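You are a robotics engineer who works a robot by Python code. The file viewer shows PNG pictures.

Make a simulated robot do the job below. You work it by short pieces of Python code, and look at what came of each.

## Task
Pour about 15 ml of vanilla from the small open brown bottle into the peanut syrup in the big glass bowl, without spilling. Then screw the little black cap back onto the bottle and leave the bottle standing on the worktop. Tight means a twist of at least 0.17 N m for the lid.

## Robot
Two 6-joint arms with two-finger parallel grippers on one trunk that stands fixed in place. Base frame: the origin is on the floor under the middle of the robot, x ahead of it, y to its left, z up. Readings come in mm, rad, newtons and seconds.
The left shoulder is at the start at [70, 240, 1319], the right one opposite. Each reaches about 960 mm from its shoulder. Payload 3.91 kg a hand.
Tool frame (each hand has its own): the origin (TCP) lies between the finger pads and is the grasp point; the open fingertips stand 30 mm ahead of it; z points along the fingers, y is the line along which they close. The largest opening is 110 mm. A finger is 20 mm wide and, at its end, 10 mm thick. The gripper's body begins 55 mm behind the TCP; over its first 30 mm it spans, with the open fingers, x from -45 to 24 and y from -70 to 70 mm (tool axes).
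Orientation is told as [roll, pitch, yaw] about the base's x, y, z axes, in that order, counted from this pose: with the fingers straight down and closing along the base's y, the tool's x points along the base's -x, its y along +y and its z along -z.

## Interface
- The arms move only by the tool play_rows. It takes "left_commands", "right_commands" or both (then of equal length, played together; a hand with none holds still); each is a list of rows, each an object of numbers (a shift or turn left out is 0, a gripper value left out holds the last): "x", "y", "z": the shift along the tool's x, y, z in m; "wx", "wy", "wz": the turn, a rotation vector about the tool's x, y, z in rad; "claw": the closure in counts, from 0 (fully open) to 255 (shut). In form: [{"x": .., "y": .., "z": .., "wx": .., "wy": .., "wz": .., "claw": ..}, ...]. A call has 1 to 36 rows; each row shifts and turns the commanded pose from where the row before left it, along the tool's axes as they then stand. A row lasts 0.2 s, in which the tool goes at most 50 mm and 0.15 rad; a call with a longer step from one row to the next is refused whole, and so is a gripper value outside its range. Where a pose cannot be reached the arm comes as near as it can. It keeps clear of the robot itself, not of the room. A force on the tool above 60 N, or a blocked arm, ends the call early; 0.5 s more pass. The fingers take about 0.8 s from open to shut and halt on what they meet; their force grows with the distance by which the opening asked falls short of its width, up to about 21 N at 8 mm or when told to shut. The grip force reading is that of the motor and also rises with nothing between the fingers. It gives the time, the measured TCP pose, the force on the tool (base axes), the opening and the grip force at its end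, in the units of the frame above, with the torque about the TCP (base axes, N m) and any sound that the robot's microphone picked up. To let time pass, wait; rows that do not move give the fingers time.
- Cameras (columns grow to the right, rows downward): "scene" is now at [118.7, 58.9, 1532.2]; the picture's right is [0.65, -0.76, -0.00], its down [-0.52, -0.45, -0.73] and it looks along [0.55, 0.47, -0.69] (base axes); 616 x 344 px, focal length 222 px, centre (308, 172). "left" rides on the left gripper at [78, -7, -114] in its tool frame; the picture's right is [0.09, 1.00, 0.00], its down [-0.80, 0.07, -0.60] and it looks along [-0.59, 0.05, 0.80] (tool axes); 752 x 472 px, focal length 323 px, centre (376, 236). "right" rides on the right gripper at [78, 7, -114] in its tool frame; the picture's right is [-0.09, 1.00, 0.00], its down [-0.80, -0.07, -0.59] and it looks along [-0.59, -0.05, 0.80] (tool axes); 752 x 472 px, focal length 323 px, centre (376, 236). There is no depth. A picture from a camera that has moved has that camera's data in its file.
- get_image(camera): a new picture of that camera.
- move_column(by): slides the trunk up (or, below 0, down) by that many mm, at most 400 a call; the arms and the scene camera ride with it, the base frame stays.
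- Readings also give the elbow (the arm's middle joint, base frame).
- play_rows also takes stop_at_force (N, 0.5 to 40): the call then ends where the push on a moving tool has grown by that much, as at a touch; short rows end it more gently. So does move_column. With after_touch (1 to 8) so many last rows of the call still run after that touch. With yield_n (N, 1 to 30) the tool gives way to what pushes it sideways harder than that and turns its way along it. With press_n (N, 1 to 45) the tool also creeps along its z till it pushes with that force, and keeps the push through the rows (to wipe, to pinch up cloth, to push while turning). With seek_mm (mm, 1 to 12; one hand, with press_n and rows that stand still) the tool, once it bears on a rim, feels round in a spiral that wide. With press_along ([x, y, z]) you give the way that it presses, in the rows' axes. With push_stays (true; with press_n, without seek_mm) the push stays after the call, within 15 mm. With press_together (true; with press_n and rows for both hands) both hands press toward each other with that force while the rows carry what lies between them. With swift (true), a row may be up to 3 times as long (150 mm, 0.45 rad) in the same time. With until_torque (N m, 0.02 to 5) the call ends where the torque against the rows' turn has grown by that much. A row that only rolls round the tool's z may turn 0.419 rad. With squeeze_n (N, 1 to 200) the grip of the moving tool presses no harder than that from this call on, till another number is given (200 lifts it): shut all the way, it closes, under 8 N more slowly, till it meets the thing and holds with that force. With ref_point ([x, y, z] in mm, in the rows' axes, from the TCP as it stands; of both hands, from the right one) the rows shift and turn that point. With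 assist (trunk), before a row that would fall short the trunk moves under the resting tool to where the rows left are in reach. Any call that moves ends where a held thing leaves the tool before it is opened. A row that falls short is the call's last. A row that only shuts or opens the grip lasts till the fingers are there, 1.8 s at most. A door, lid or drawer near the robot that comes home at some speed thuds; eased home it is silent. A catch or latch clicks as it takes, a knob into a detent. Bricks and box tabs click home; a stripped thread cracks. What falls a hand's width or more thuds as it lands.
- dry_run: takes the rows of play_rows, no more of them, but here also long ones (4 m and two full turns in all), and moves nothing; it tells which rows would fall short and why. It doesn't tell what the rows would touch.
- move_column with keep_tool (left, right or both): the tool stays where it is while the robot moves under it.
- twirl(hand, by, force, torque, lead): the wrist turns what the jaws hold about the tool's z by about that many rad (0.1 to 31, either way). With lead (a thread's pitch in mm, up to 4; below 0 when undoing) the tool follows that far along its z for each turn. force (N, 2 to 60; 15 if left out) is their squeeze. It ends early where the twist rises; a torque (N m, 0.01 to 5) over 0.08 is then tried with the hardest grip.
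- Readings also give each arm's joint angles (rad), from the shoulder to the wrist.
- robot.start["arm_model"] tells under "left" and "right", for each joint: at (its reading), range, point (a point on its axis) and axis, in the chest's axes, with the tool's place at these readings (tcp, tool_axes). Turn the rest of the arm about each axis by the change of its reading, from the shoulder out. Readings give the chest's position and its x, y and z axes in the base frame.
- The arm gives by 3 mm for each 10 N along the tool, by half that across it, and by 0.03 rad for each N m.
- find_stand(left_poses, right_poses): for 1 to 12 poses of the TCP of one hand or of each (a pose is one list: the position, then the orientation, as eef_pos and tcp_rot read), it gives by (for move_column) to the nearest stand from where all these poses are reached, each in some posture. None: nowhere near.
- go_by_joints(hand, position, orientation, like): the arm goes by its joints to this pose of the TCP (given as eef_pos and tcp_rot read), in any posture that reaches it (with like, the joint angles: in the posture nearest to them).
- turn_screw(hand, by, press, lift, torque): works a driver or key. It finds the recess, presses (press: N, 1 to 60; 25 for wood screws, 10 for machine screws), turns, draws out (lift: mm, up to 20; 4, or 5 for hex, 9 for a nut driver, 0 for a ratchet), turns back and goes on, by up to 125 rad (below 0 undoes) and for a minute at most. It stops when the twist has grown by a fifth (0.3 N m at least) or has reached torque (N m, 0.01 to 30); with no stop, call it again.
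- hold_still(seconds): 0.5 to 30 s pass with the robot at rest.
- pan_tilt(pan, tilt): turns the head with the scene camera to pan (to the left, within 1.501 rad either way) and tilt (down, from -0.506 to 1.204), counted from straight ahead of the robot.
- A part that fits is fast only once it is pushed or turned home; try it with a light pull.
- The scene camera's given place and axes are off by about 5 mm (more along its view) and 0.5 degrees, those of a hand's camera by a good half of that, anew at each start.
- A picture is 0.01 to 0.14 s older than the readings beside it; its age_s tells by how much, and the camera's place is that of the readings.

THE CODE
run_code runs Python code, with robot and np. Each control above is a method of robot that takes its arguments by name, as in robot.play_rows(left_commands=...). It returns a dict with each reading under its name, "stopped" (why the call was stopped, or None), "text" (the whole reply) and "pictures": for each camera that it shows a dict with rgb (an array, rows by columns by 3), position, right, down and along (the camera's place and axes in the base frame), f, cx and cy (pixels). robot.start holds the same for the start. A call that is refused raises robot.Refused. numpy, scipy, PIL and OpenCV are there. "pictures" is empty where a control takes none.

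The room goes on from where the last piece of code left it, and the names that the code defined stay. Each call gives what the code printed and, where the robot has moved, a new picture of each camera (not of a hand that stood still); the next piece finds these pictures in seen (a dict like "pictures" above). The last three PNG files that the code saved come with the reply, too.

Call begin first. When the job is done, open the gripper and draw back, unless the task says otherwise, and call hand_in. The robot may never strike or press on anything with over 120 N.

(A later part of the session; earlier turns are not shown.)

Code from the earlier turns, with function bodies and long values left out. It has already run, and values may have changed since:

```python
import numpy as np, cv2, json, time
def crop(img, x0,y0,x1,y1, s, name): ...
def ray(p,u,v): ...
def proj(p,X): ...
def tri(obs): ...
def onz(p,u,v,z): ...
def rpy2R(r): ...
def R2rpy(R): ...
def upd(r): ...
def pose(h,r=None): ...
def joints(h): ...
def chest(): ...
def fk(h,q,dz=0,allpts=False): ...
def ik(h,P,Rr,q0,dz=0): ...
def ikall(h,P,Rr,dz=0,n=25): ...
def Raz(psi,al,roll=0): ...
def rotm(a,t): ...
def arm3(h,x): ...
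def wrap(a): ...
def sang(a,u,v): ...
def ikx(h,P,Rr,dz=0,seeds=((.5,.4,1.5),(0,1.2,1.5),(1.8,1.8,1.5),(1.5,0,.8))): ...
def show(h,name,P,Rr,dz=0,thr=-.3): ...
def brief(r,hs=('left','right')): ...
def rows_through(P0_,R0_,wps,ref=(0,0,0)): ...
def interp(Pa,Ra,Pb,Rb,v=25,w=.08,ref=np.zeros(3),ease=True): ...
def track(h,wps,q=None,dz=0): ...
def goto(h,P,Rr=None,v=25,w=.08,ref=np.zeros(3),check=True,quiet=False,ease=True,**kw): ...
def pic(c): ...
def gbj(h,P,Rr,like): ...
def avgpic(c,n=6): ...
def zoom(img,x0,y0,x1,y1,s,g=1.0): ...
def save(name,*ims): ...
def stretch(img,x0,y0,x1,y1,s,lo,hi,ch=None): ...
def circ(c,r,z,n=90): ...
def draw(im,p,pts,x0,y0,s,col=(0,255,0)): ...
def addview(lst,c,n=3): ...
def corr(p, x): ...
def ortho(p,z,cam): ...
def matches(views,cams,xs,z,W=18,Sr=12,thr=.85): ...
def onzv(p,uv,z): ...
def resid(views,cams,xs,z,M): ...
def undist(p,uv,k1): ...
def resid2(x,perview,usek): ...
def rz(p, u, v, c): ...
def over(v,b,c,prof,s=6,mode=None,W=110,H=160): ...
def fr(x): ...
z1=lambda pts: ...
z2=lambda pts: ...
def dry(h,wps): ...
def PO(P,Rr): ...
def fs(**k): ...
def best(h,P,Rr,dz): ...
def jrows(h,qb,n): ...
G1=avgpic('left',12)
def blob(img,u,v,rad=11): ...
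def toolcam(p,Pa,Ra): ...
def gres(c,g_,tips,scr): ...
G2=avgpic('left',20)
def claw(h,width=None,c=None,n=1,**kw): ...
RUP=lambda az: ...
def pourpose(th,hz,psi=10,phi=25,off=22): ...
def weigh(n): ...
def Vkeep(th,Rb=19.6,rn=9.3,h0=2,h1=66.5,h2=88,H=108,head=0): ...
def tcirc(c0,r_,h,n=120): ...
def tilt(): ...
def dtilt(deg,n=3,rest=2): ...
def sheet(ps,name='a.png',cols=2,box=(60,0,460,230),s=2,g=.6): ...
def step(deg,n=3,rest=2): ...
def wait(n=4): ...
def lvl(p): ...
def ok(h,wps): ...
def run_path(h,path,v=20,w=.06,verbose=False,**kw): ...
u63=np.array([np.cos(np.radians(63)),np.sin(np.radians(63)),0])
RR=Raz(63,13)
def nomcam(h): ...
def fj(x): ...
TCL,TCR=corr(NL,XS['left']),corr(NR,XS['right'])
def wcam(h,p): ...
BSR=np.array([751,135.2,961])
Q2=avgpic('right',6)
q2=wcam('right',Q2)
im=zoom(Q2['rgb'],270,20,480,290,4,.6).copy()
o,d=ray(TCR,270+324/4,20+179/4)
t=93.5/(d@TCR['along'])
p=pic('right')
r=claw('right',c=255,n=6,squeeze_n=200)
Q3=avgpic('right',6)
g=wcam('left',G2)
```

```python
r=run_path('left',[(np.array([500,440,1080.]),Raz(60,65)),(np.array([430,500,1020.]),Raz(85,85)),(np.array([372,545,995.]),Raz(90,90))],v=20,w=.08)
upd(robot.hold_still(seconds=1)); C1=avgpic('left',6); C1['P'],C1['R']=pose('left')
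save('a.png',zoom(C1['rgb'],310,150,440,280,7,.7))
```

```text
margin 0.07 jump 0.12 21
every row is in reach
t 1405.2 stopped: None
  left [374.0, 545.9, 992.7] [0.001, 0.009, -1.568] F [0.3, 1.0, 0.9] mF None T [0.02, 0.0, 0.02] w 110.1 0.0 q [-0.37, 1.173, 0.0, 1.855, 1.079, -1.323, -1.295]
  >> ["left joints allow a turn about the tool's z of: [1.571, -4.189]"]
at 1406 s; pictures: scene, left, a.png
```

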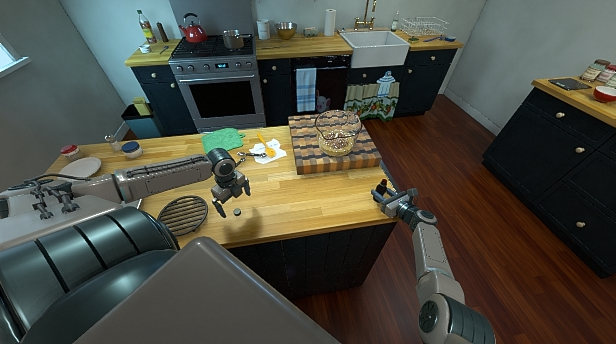

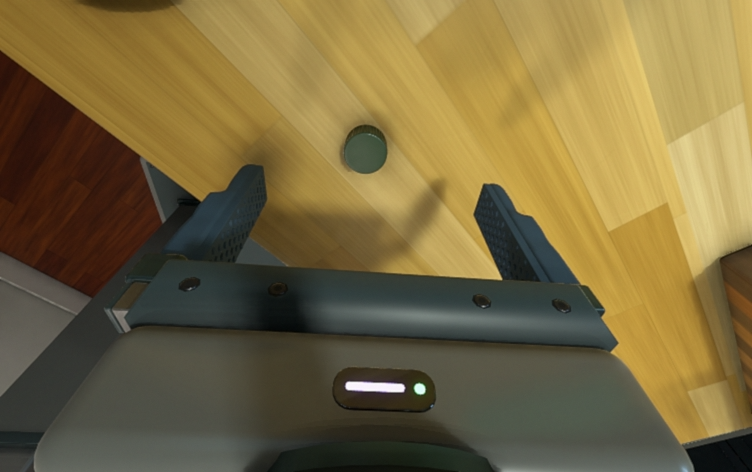

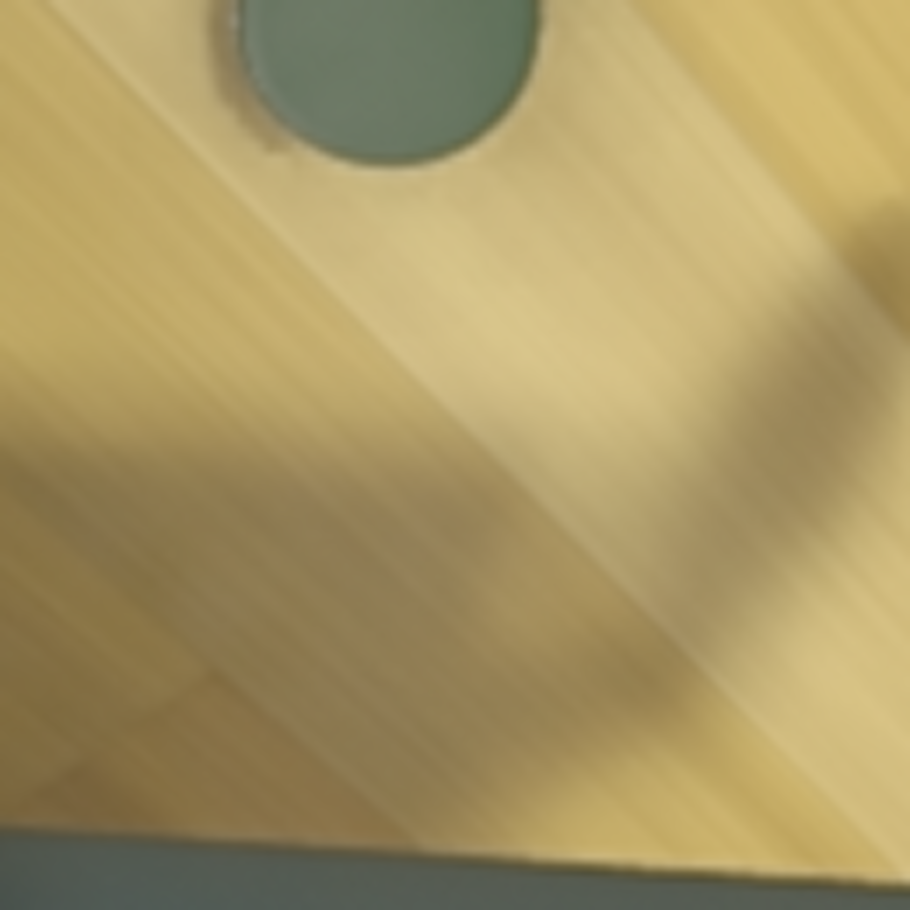

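```python
r=claw('left',50,n=0)
r=goto('left',[368,548,975],Raz(180,90),v=10,w=.1)
upd(robot.hold_still(seconds=1)); C2=avgpic('left',6); C2['P'],C2['R']=pose('left')
save('a.png',zoom(C1['rgb'],330,110,400,190,9,.7),zoom(C2['rgb'],335,125,415,205,9,.7))
```

```text
t 1407.4 stopped: None
  left [374.0, 546.0, 993.0] [0.0, 0.001, -1.567] F [1.1, -0.7, 1.1] mF [-0.34, -0.07, 0.01] T [-0.02, -0.02, 0.03] w 49.9 0.0 q [-0.372, 1.176, 0.0, 1.852, 1.089, -1.318, -1.299]
  >> ["left joints allow a turn about the tool's z of: [1.571, -4.189]"]
t 1411.7 stopped: None
  left [367.3, 546.8, 975.7] [0.001, -0.004, 0.001] F [-0.6, -0.2, 1.3] mF None T [-0.02, 0.01, -0.05] w 49.9 0.0 q [-0.38, 1.134, 0.0, 1.833, 1.049, -1.306, 0.248]
  >> ["left joints allow a turn about the tool's z of: [3.142, -2.618]"]
at 1413 s; pictures: scene, left, a.png
```

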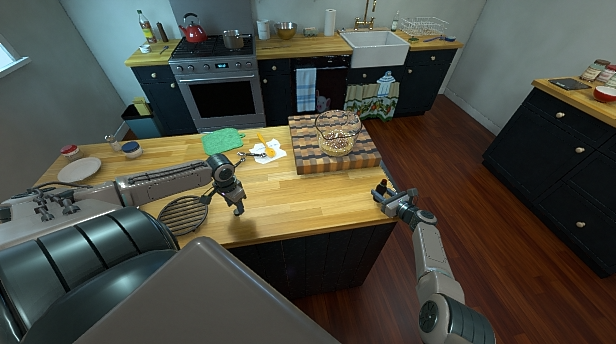

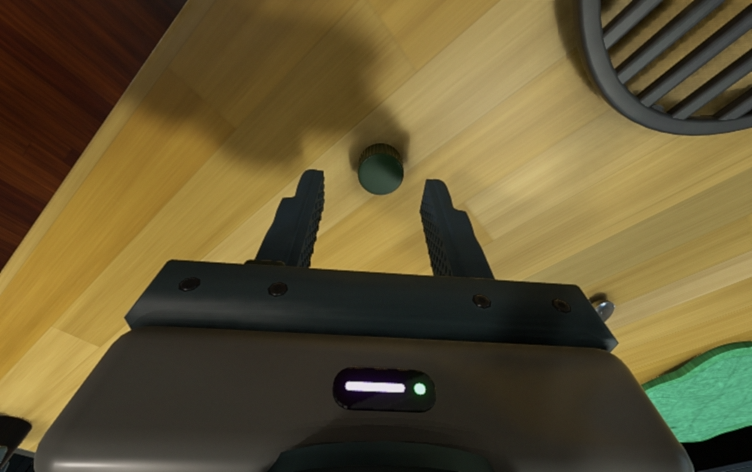

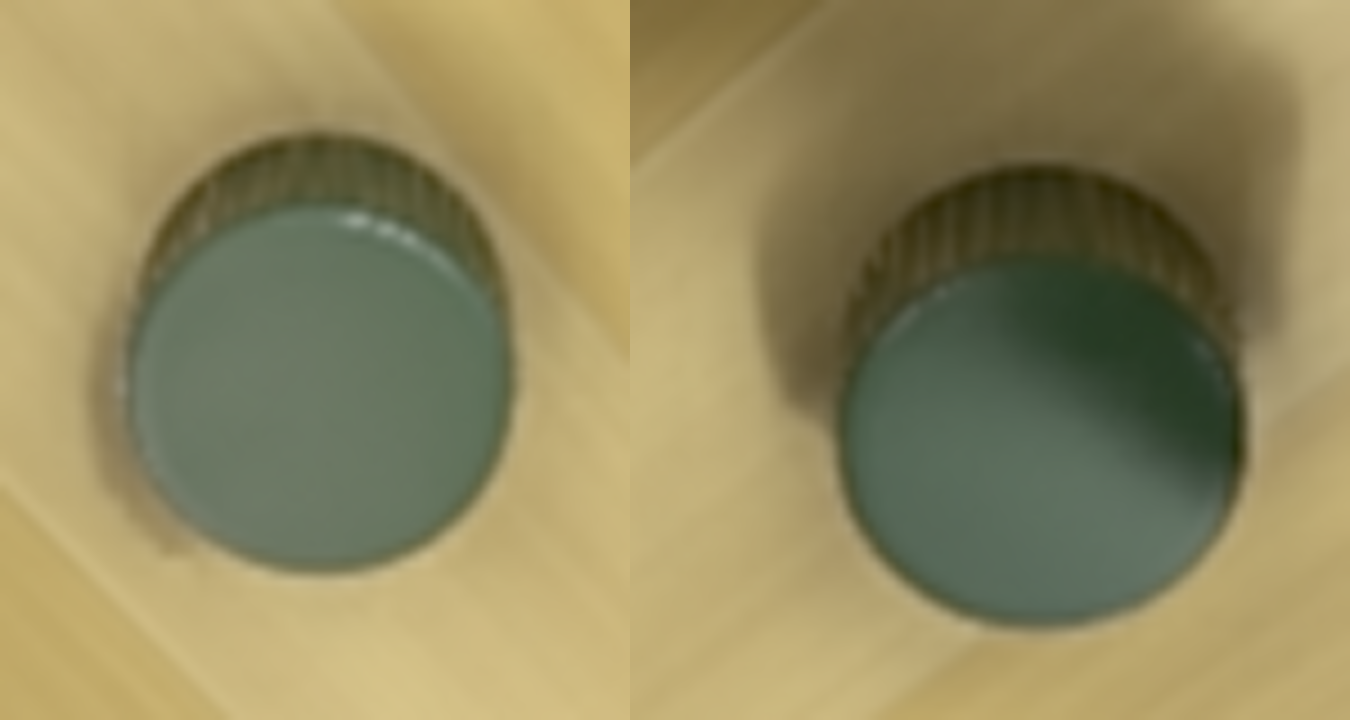

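```python
c1,c2=wcam('left',C1),wcam('left',C2)
CP,e=tri([(c1,330+321/9,110+388/9),(c2,335+(1042-630)/9,125+441/9)]); print(CP,e)
for c,w in ((c1,(514-127)/9),(c2,(1247-837)/9)): print('dia',w*((CP-c['position'])@c['along'])/c['f'])
a=zoom(C1['rgb'],330,110,400,190,9,.7).copy(); b=zoom(C2['rgb'],335,125,415,205,9,.7).copy()
for z in (CP[2],CP[2]-13):
    draw(a,c1,circ(CP,13,z),330,110,9); draw(b,c2,circ(CP,13,z),335,125,9)
save('a.png',a,b)
```

```text
[368.459 550.601 922.565] [0.16765637165072853, 0.16765637165061398]
dia 25.99169270584476
dia 26.092118500652294
at 1413 s; pictures: a.png
```

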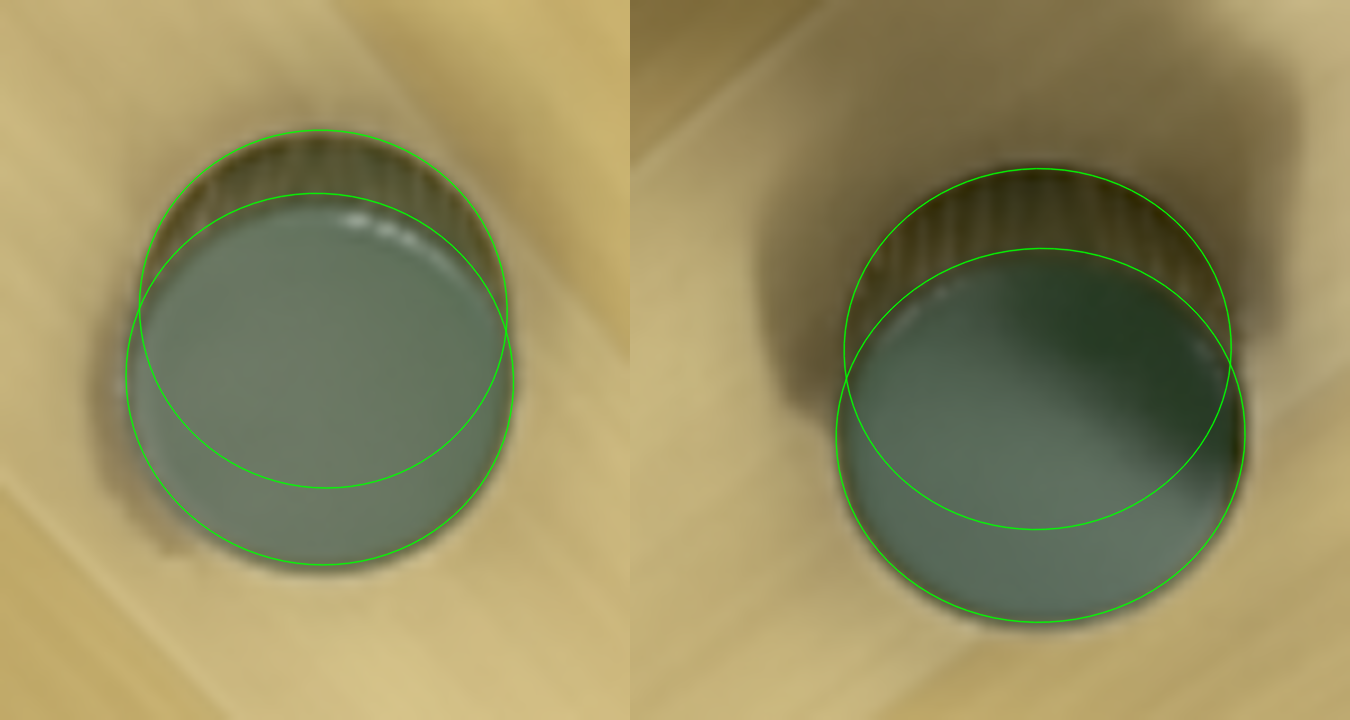

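```python
r=goto('left',[368,550.5,956],Raz(180,90),v=5,quiet=True,stop_at_force=3)
Pa,Ra=pose('left'); print(Pa)
r=goto('left',[368,550.5,936],Raz(180,90),v=.7,ease=False,stop_at_force=2.5)
r=upd(robot.hold_still(seconds=1.5)); brief(r,('left',))
C3=avgpic('left',6); C3['P'],C3['R']=pose('left')
save('a.png',zoom(C3['rgb'],290,140,460,260,7,.55))
```

```text
[367.7 551.8 956.4]
t 1420.0 stopped: stopped in row 25 (left hand): the force on the tool changed by as much as was asked; the commanded pose now lies on the row's line, as far along as the tool got
  left [367.0, 552.2, 940.2] [0.0, 0.006, -0.001] F [-0.1, 0.2, 0.4] mF None T [-0.02, 0.02, -0.01] w 49.9 0.2 q [-0.325, 1.009, 0.0, 1.749, 0.967, -1.347, 0.155]
  >> ["left joints allow a turn about the tool's z of: [3.142, -2.793]", "stopped in row 25 (left hand): the force on the tool changed by as much as was asked; the commanded pose now lies on the row's line, as far along as the tool got"]
t 1421.5 stopped: None
  left [367.0, 552.1, 940.3] [0.0, 0.006, -0.001] F [0.5, 0.3, 0.2] mF [0.0, 0.01, 0.22] T [0.01, 0.03, 0.02] w 49.9 0.1 q [-0.326, 1.009, 0.0, 1.749, 0.969, -1.347, 0.155]
at 1421 s; pictures: scene, left, a.png
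```

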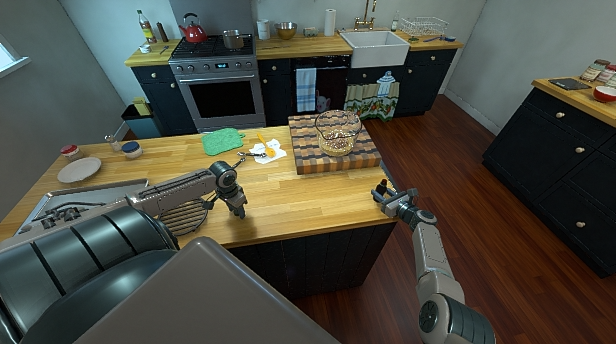

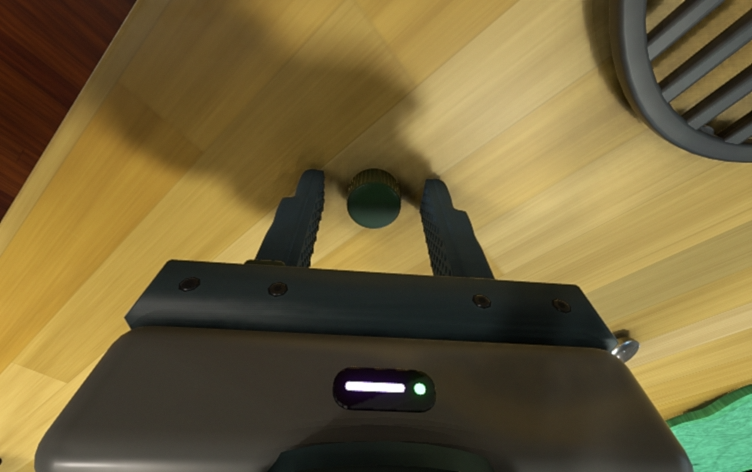

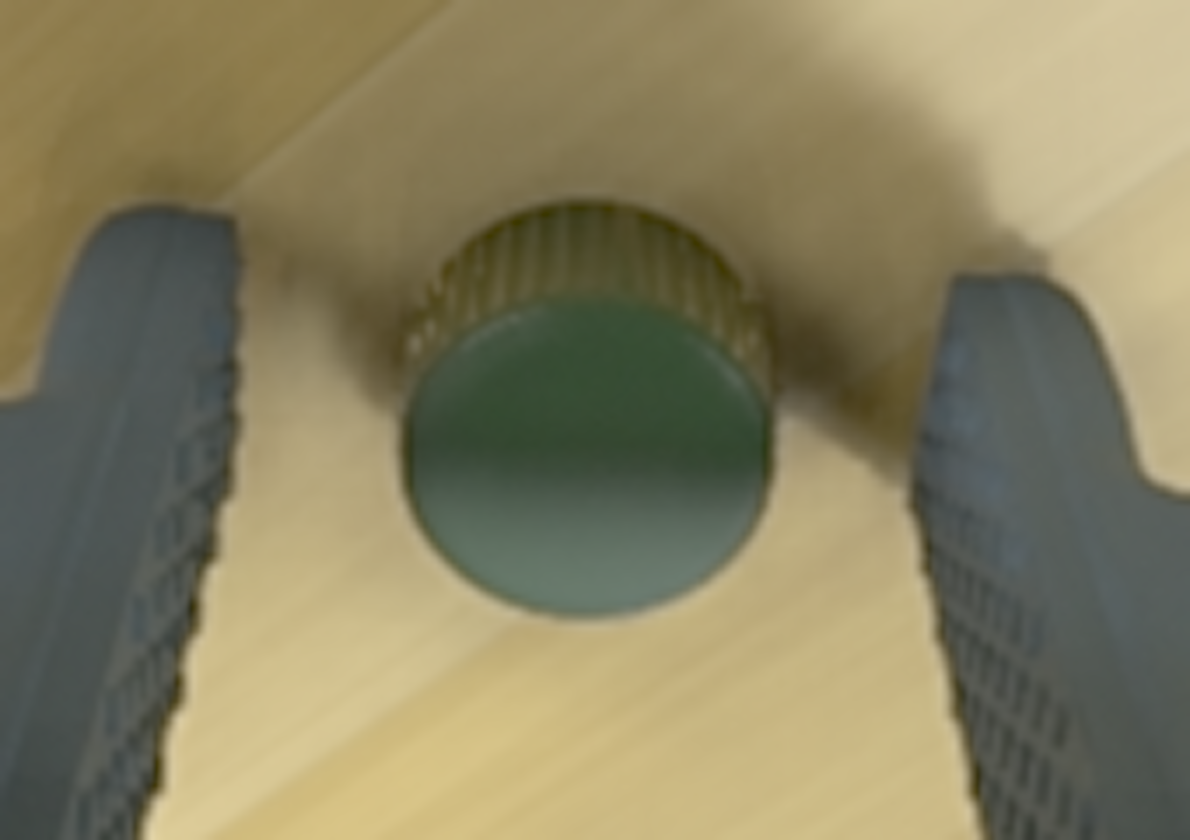

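```python
def tz(cam,u,v,z):
    o,d=ray(cam,u,v); return o+d*(z-o[2])/d[2]
near=tz(TCL,290+592/7,140+200/7,30); far=tz(TCL,290+588/7,140+619/7,17.5); l_=tz(TCL,290+402/7,140+440/7,17.5); r_=tz(TCL,290+776/7,140+455/7,17.5)
print(near,far,l_,r_)
cx_,cy_=(near[0]+far[0])/2,(l_[1]+r_[1])/2; print(cx_,cy_)
r=upd(robot.play_rows(left_commands=[dict(z=-0.002),dict(x=float(cx_/1000),y=float(cy_/1000)),{},{}])); brief(r,('left',))
C4=avgpic('left',4)
im=zoom(C4['rgb'],290,140,460,260,7,.55).copy()
for z in (19,32): draw(im,TCL,circ([0,0],13,z),290,140,7)
save('a.png',im)
```

```text
[12.827 -0.727 30.   ] [-14.133   1.294  17.5  ] [ -0.203 -12.699  17.5  ] [ 0.808 13.031 17.5  ]
-0.6528414448436735 0.16602856864981685
t 1422.3 stopped: None
  left [368.2, 551.9, 941.7] [0.0, 0.006, -0.001] F [0.0, -0.7, 0.5] mF [0.09, -0.33, -0.12] T [0.0, 0.0, 0.0] w 49.9 0.0 q [-0.323, 1.011, 0.0, 1.751, 0.969, -1.351, 0.157]
  >> ["left joints allow a turn about the tool's z of: [3.142, -2.793]"]
at 1422 s; pictures: scene, a.png
```

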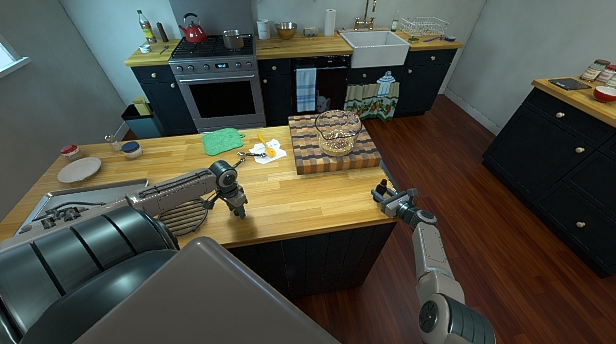

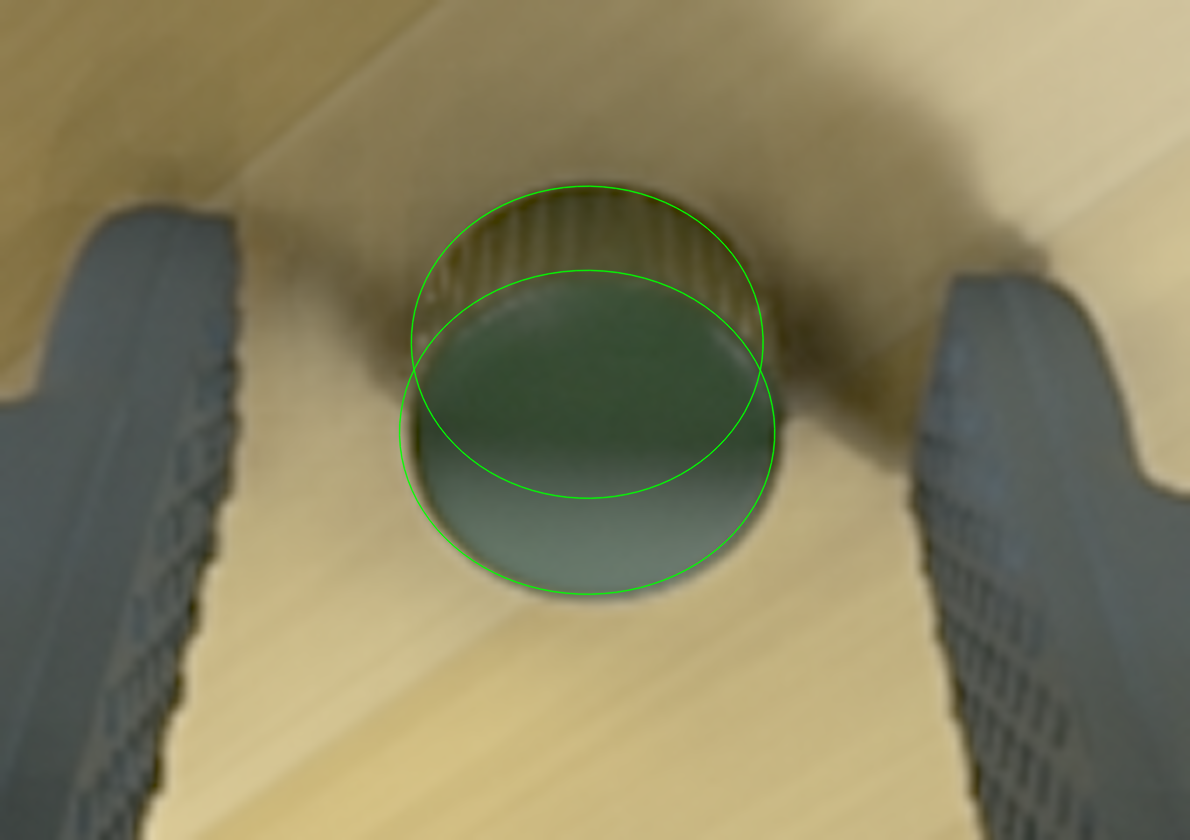

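```python
r=claw('left',33,n=1)
r=claw('left',c=255,n=3,squeeze_n=6)
r=claw('left',c=255,n=4,squeeze_n=200)
Pa,Ra=pose('left')
r=goto('left',Pa+[0,0,35],Ra,v=8)
C5=avgpic('left',6); C5['P'],C5['R']=pose('left')
im=zoom(C5['rgb'],290,140,460,260,7,.55).copy()
for z in (19,32): draw(im,TCL,circ([0,0],13,z),290,140,7)
save('a.png',im)
```

```text
t 1423.3 stopped: None
  left [369.6, 550.8, 941.0] [-0.002, 0.006, -0.001] F [-0.4, 0.3, -0.5] mF [0.1, 0.1, -0.23] T [0.0, -0.01, 0.0] w 32.9 0.1 q [-0.321, 1.007, 0.0, 1.747, 0.969, -1.353, 0.154]
  >> ["left joints allow a turn about the tool's z of: [3.142, -2.793]"]
t 1425.1 stopped: None
  left [369.5, 550.8, 942.2] [-0.004, 0.011, -0.001] F [0.7, -0.5, -0.4] mF [0.09, -0.01, 0.16] T [0.02, 0.02, -0.04] w 26.2 4.8 q [-0.321, 1.009, 0.0, 1.747, 0.972, -1.354, 0.152]
  >> ["left joints allow a turn about the tool's z of: [3.142, -2.793]"]
t 1426.2 stopped: None
  left [369.2, 550.6, 942.1] [-0.003, 0.005, 0.0] F [0.8, 0.3, 0.8] mF [-0.04, -0.23, 0.39] T [-0.01, 0.01, 0.03] w 25.9 19.6 q [-0.325, 1.012, 0.0, 1.751, 0.97, -1.346, 0.155]
  >> ["left joints allow a turn about the tool's z of: [3.142, -2.793]"]
t 1428.5 stopped: None
  left [367.9, 552.4, 976.1] [-0.003, 0.005, 0.0] F [0.0, -0.7, 0.6] mF None T [0.0, 0.01, 0.01] w 25.9 20.3 q [-0.372, 1.138, 0.0, 1.817, 1.066, -1.312, 0.23]
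  >> ["left joints allow a turn about the tool's z of: [3.142, -2.793]"]
at 1428 s; pictures: scene, left, a.png
```

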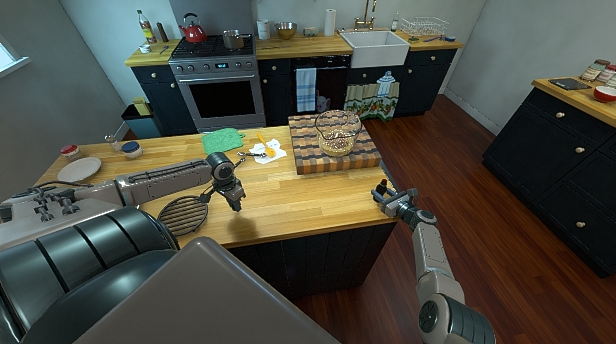

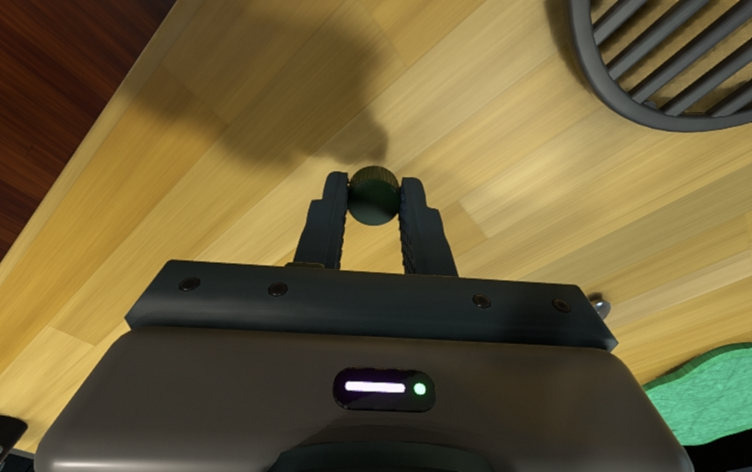

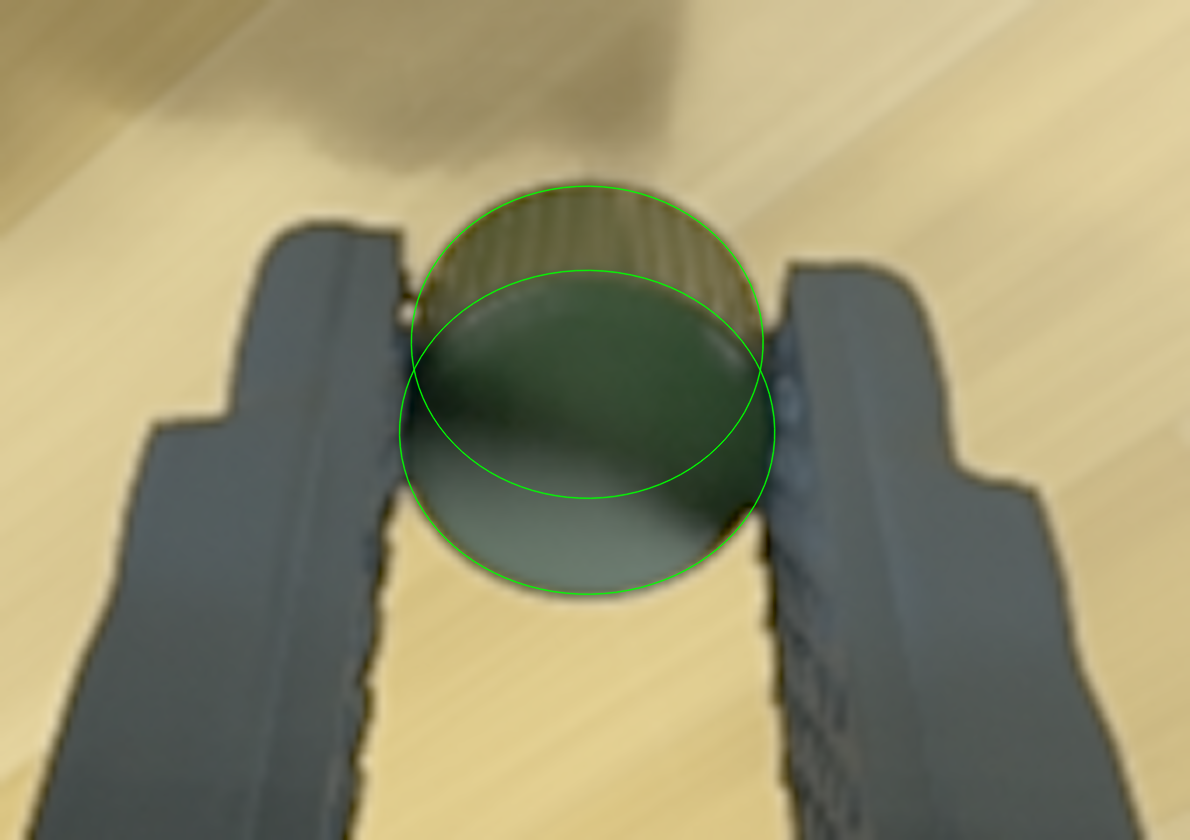

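```python
r=run_path('left',[(np.array([450,470,1010.]),Raz(200,90)),(np.array([560,350,1070.]),Raz(240,90)),(np.array([680,215,1095.]),Raz(290,90))],v=20,w=.09)
r=run_path('left',[(np.array([745,145,1095.]),Raz(318,90)),(np.array([754,134,1088.]),Raz(322,90))],v=10,w=.06)
upd(robot.hold_still(seconds=1))
def both(n=4):
    a=avgpic('left',n); a['P'],a['R']=pose('left'); b=avgpic('right',n); b['P'],b['R']=pose('right'); return a,b
a,b=both(); save('a.png',zoom(a['rgb'],300,90,460,270,5,.55),zoom(b['rgb'],270,0,450,180,5,.6))
```

```text
margin -0.12 jump 0.1 26
left hand would fall short: row 13, 14, 15, 16, 17, 18, 19, 20, 21, 22, 23, 24, 25, 26 (row 13: joint 5 at its end (1 is at the shoulder); short by 21.0 mm and 0.07 rad; no clear posture reaches the last pose from here; it does with the tool turned by [0.087, -0.244, 0.0] rad about the base axes; with assist the robot looks for a place from which the rows are in reach)
margin -0.05 jump 0.06 59
Traceback (most recent call last):
  File "code79", line 3, in <module>
    r=run_path('left',[(np.array([745,145,1095.]),Raz(318,90)),(np.array([754,134,1088.]),Raz(322,90))],v=10,w=.06)
  File "code67", line 7, in run_path
    rows=rows_through(Pa,Ra,wps); d=robot.dry_run(**{h+'_commands':rows})['text']; print(d)
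                                    ~~~~~~~~~~~~~^^^^^^^^^^^^^^^^^^^^^^^^
Refused: the rows must be a list of 1 to 36 entries
at 1428 s; pictures: scene
```

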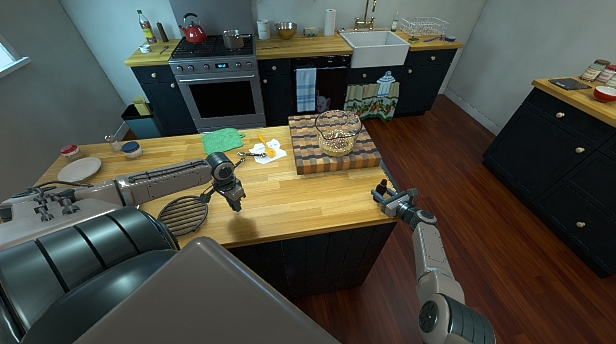

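```python
lean=lambda deg: rotm([0,1,0],-np.radians(deg))
r=run_path('left',[(np.array([460,470,1005.]),lean(8)@Raz(200,90)),(np.array([580,340,1050.]),lean(20)@Raz(240,90)),(np.array([700,215,1090.]),lean(15)@Raz(290,90))],v=20,w=.09)
if r is not None:
    r=run_path('left',[(np.array([745,145,1092.]),lean(2)@Raz(318,90)),(np.array([754,134,1088.]),Raz(322,90))],v=10,w=.06)
upd(robot.hold_still(seconds=1))
def both(n=4):
    a=avgpic('left',n); a['P'],a['R']=pose('left'); b=avgpic('right',n); b['P'],b['R']=pose('right'); return a,b
a,b=both(); save('a.png',zoom(a['rgb'],300,90,460,270,5,.55),zoom(b['rgb'],270,0,450,180,5,.6))
```

```text
margin 0.19 jump 0.09 27
every row is in reach
t 1434.5 stopped: None
  left [698.3, 215.6, 1093.0] [-0.248, 0.094, 1.908] F [0.5, -0.4, -0.5] mF None T [0.01, 0.0, -0.01] w 25.9 19.7 q [0.614, -0.052, 0.0, 1.482, -0.047, -1.827, 1.925]
  >> ["left joints allow a turn about the tool's z of: [4.887, -1.047]"]
margin 0.15 jump 0.07 11
every row is in reach
t 1437.2 stopped: None
  left [754.5, 133.3, 1086.0] [0.001, -0.001, 2.477] F [-0.7, -0.1, -0.7] mF None T [0.03, -0.03, 0.02] w 25.9 20.0 q [0.904, -0.169, 0.0, 0.929, -0.11, -1.833, 2.581]
  >> ["left joints allow a turn about the tool's z of: [5.585, -0.349]"]
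at 1438 s; pictures: scene, left, a.png
```

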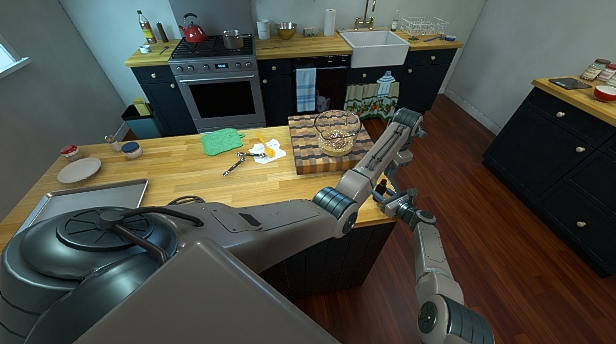

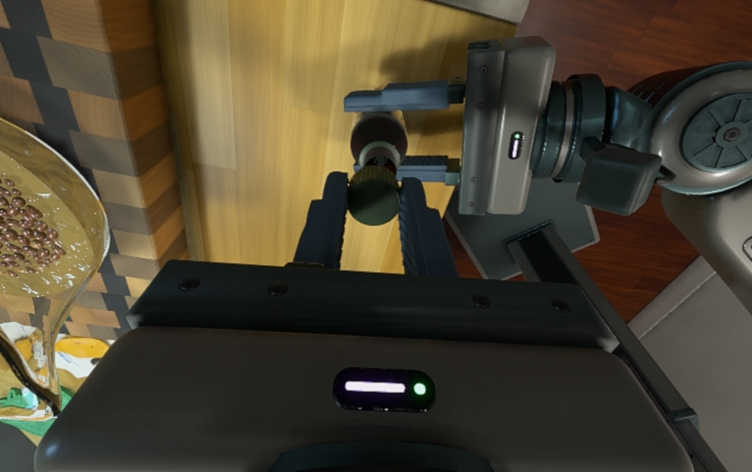

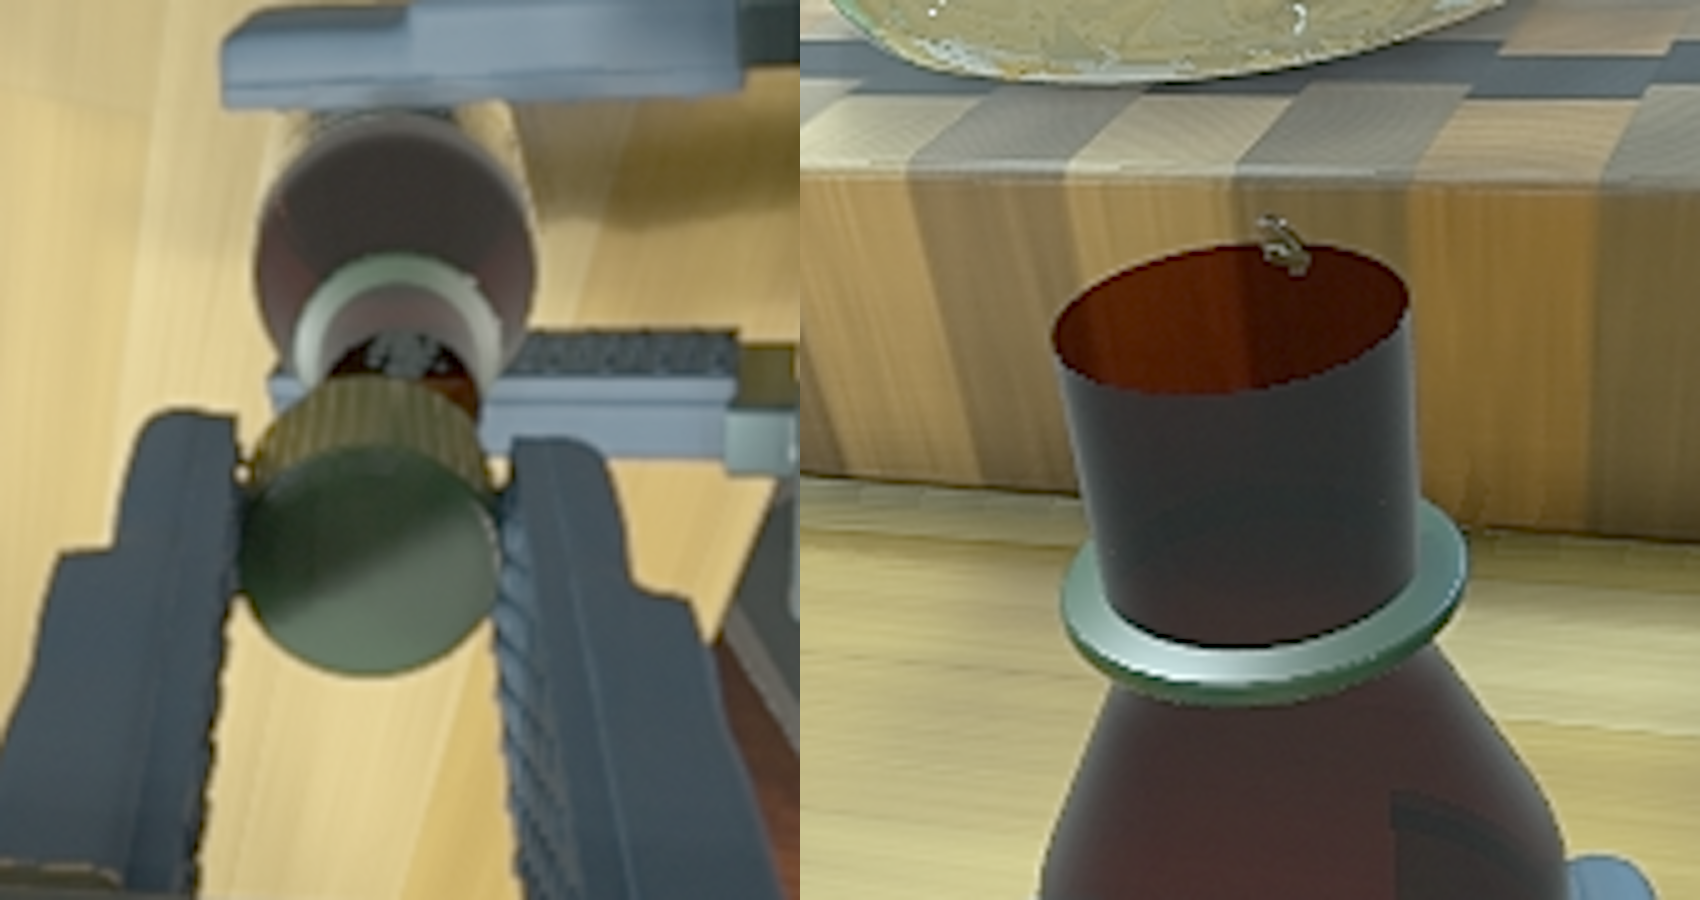

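```python
def rel(h,x=0,y=0,z=0,n=1,rest=2,**kw):
    rows=[dict(x=x/1000/n,y=y/1000/n,z=z/1000/n) for i in range(n)]+[{} for i in range(rest)]
    r=upd(robot.play_rows(**{h+'_commands':rows},**kw)); brief(r,(h,)); return r
print('ring',tz(TCL,300+398/5,90+348/5,1086-(1020-17)))
r=rel('left',y=2.5,z=24,n=6,stop_at_force=3)
upd(robot.hold_still(seconds=1))
a,b=both(); save('a.png',zoom(a['rgb'],300,90,460,270,5,.55),zoom(b['rgb'],270,0,450,180,5,.6))
```

```text
ring [-5.206  4.219 83.   ]
t 1439.9 stopped: None
  left [754.3, 130.4, 1062.1] [0.001, -0.001, 2.477] F [-1.1, -0.6, 0.1] mF [-0.12, 0.08, 0.05] T [0.0, 0.0, 0.01] w 25.9 20.5 q [0.885, -0.169, 0.0, 0.895, -0.11, -1.782, 2.585]
  >> ["left joints allow a turn about the tool's z of: [5.585, -0.349]"]
at 1441 s; pictures: scene, left, a.png
```

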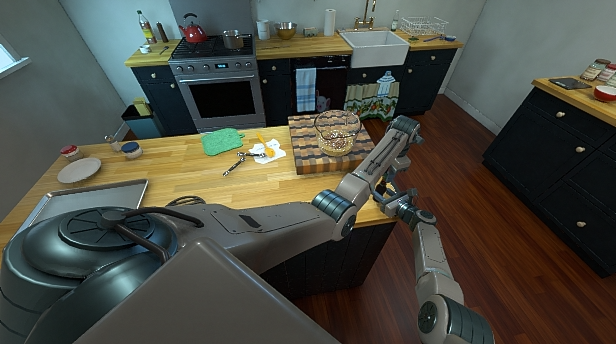

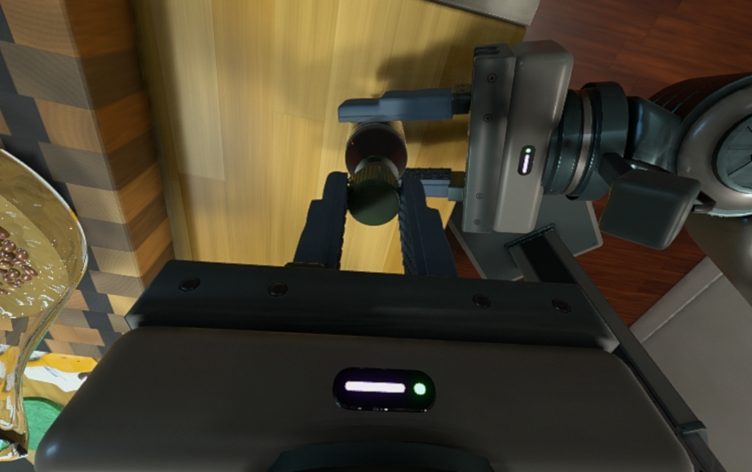

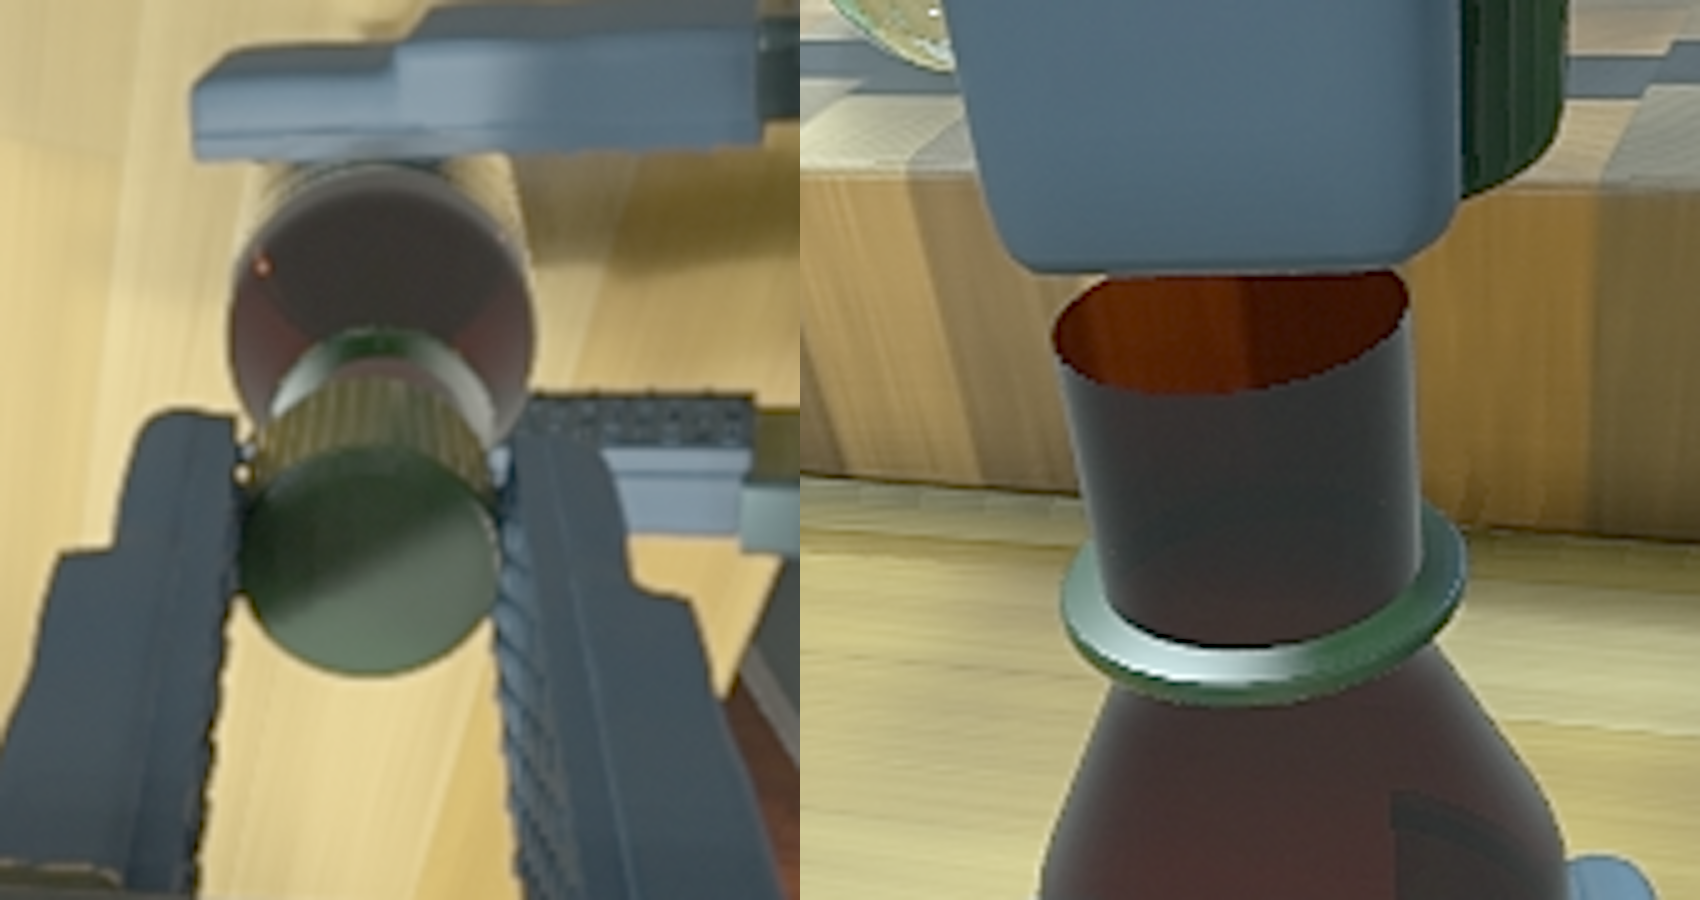

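```python
print('ring',tz(TCL,300+383/5,90+435/5,1062-(1020-17)))
r=rel('left',x=-6,y=1,n=3,stop_at_force=3)
upd(robot.hold_still(seconds=1))
a,b=both()
im=zoom(a['rgb'],320,100,440,250,6,.55).copy()
dzm=a['P'][2]-1020
for r_,z in ((13,dzm+17),(20.5,dzm+41)): draw(im,TCL,circ([0,0],r_,z),320,100,6)
save('a.png',im,zoom(b['rgb'],270,0,450,180,5,.6))
```

```text
ring [-5.96   2.156 59.   ]
t 1442.1 stopped: None
  left [748.8, 133.9, 1063.6] [0.001, -0.001, 2.477] F [0.7, -0.9, 0.3] mF [-0.03, 0.29, -0.66] T [-0.03, -0.01, 0.0] w 25.9 19.7 q [0.869, -0.168, 0.0, 0.927, -0.112, -1.798, 2.578]
  >> ["left joints allow a turn about the tool's z of: [5.585, -0.349]"]
at 1443 s; pictures: scene, left, a.png
```

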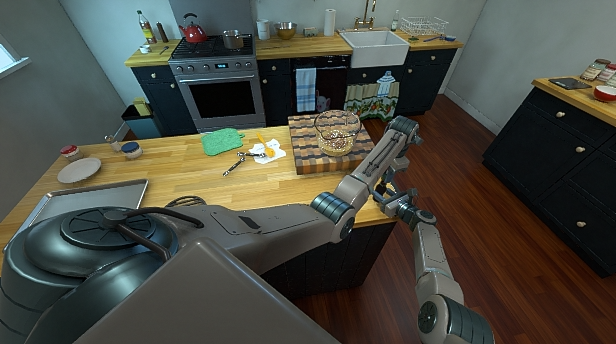

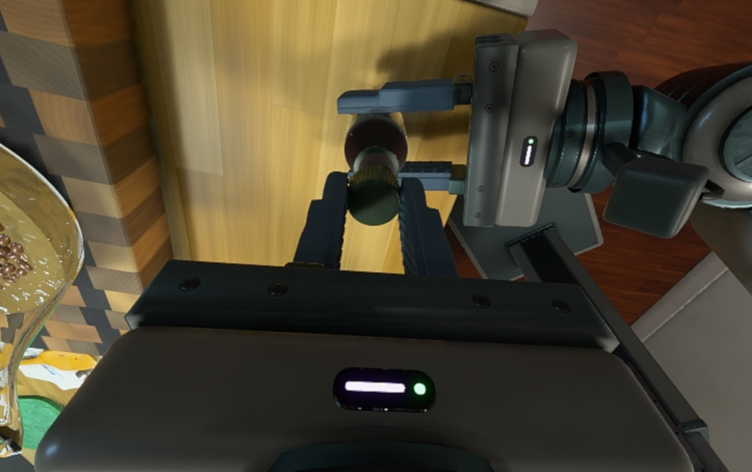

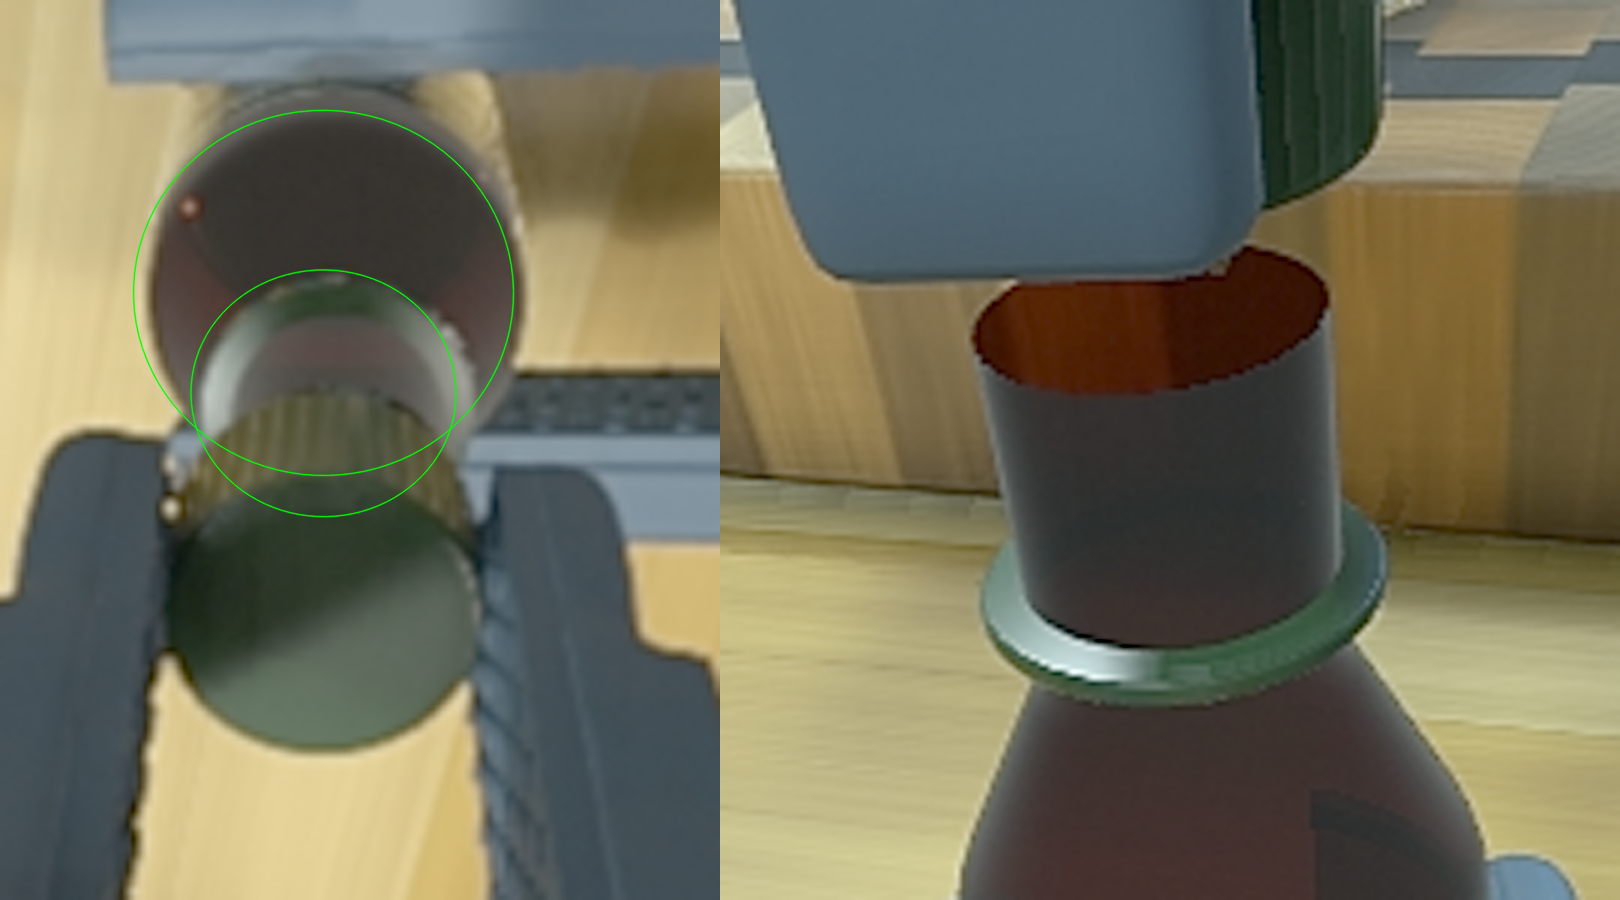

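```python
r=rel('left',x=-0.9,y=1.3,z=6,n=4,stop_at_force=3)
upd(robot.hold_still(seconds=1))
def look(zm=1020):
    a,b=both()
    im=zoom(a['rgb'],320,100,440,250,6,.55).copy()
    dzm=a['P'][2]-zm
    for r_,z in ((13.2,dzm+17),(20.3,dzm+41)): draw(im,TCL,circ([0,0],r_,z),320,100,6)
    im2=zoom(b['rgb'],270,0,450,180,5,.6).copy()
    AR=b['R'].T@np.array([0,0,1.]); o,d=ray(TCR,270+431/5,320/5); m=o+d*93.5/(d@TCR['along'])
    f1=np.array([0,1.,0]); f2=np.cross(AR,f1); t=np.linspace(0,2*np.pi,120)
    for r_,h in ((10.4,0),(13,dzm-32)): draw(im2,TCR,m+AR*h+r_*(np.outer(np.cos(t),f1)+np.outer(np.sin(t),f2)),270,0,5)
    save('a.png',im,im2); return a,b
a,b=look()
```

```text
t 1444.5 stopped: None
  left [747.9, 132.5, 1056.0] [0.001, -0.001, 2.477] F [-0.5, -0.2, -0.1] mF [0.31, -0.08, 0.3] T [-0.02, 0.0, -0.02] w 25.9 20.1 q [0.862, -0.168, 0.0, 0.923, -0.112, -1.787, 2.58]
  >> ["left joints allow a turn about the tool's z of: [5.585, -0.349]"]
at 1446 s; pictures: scene, left, a.png
```

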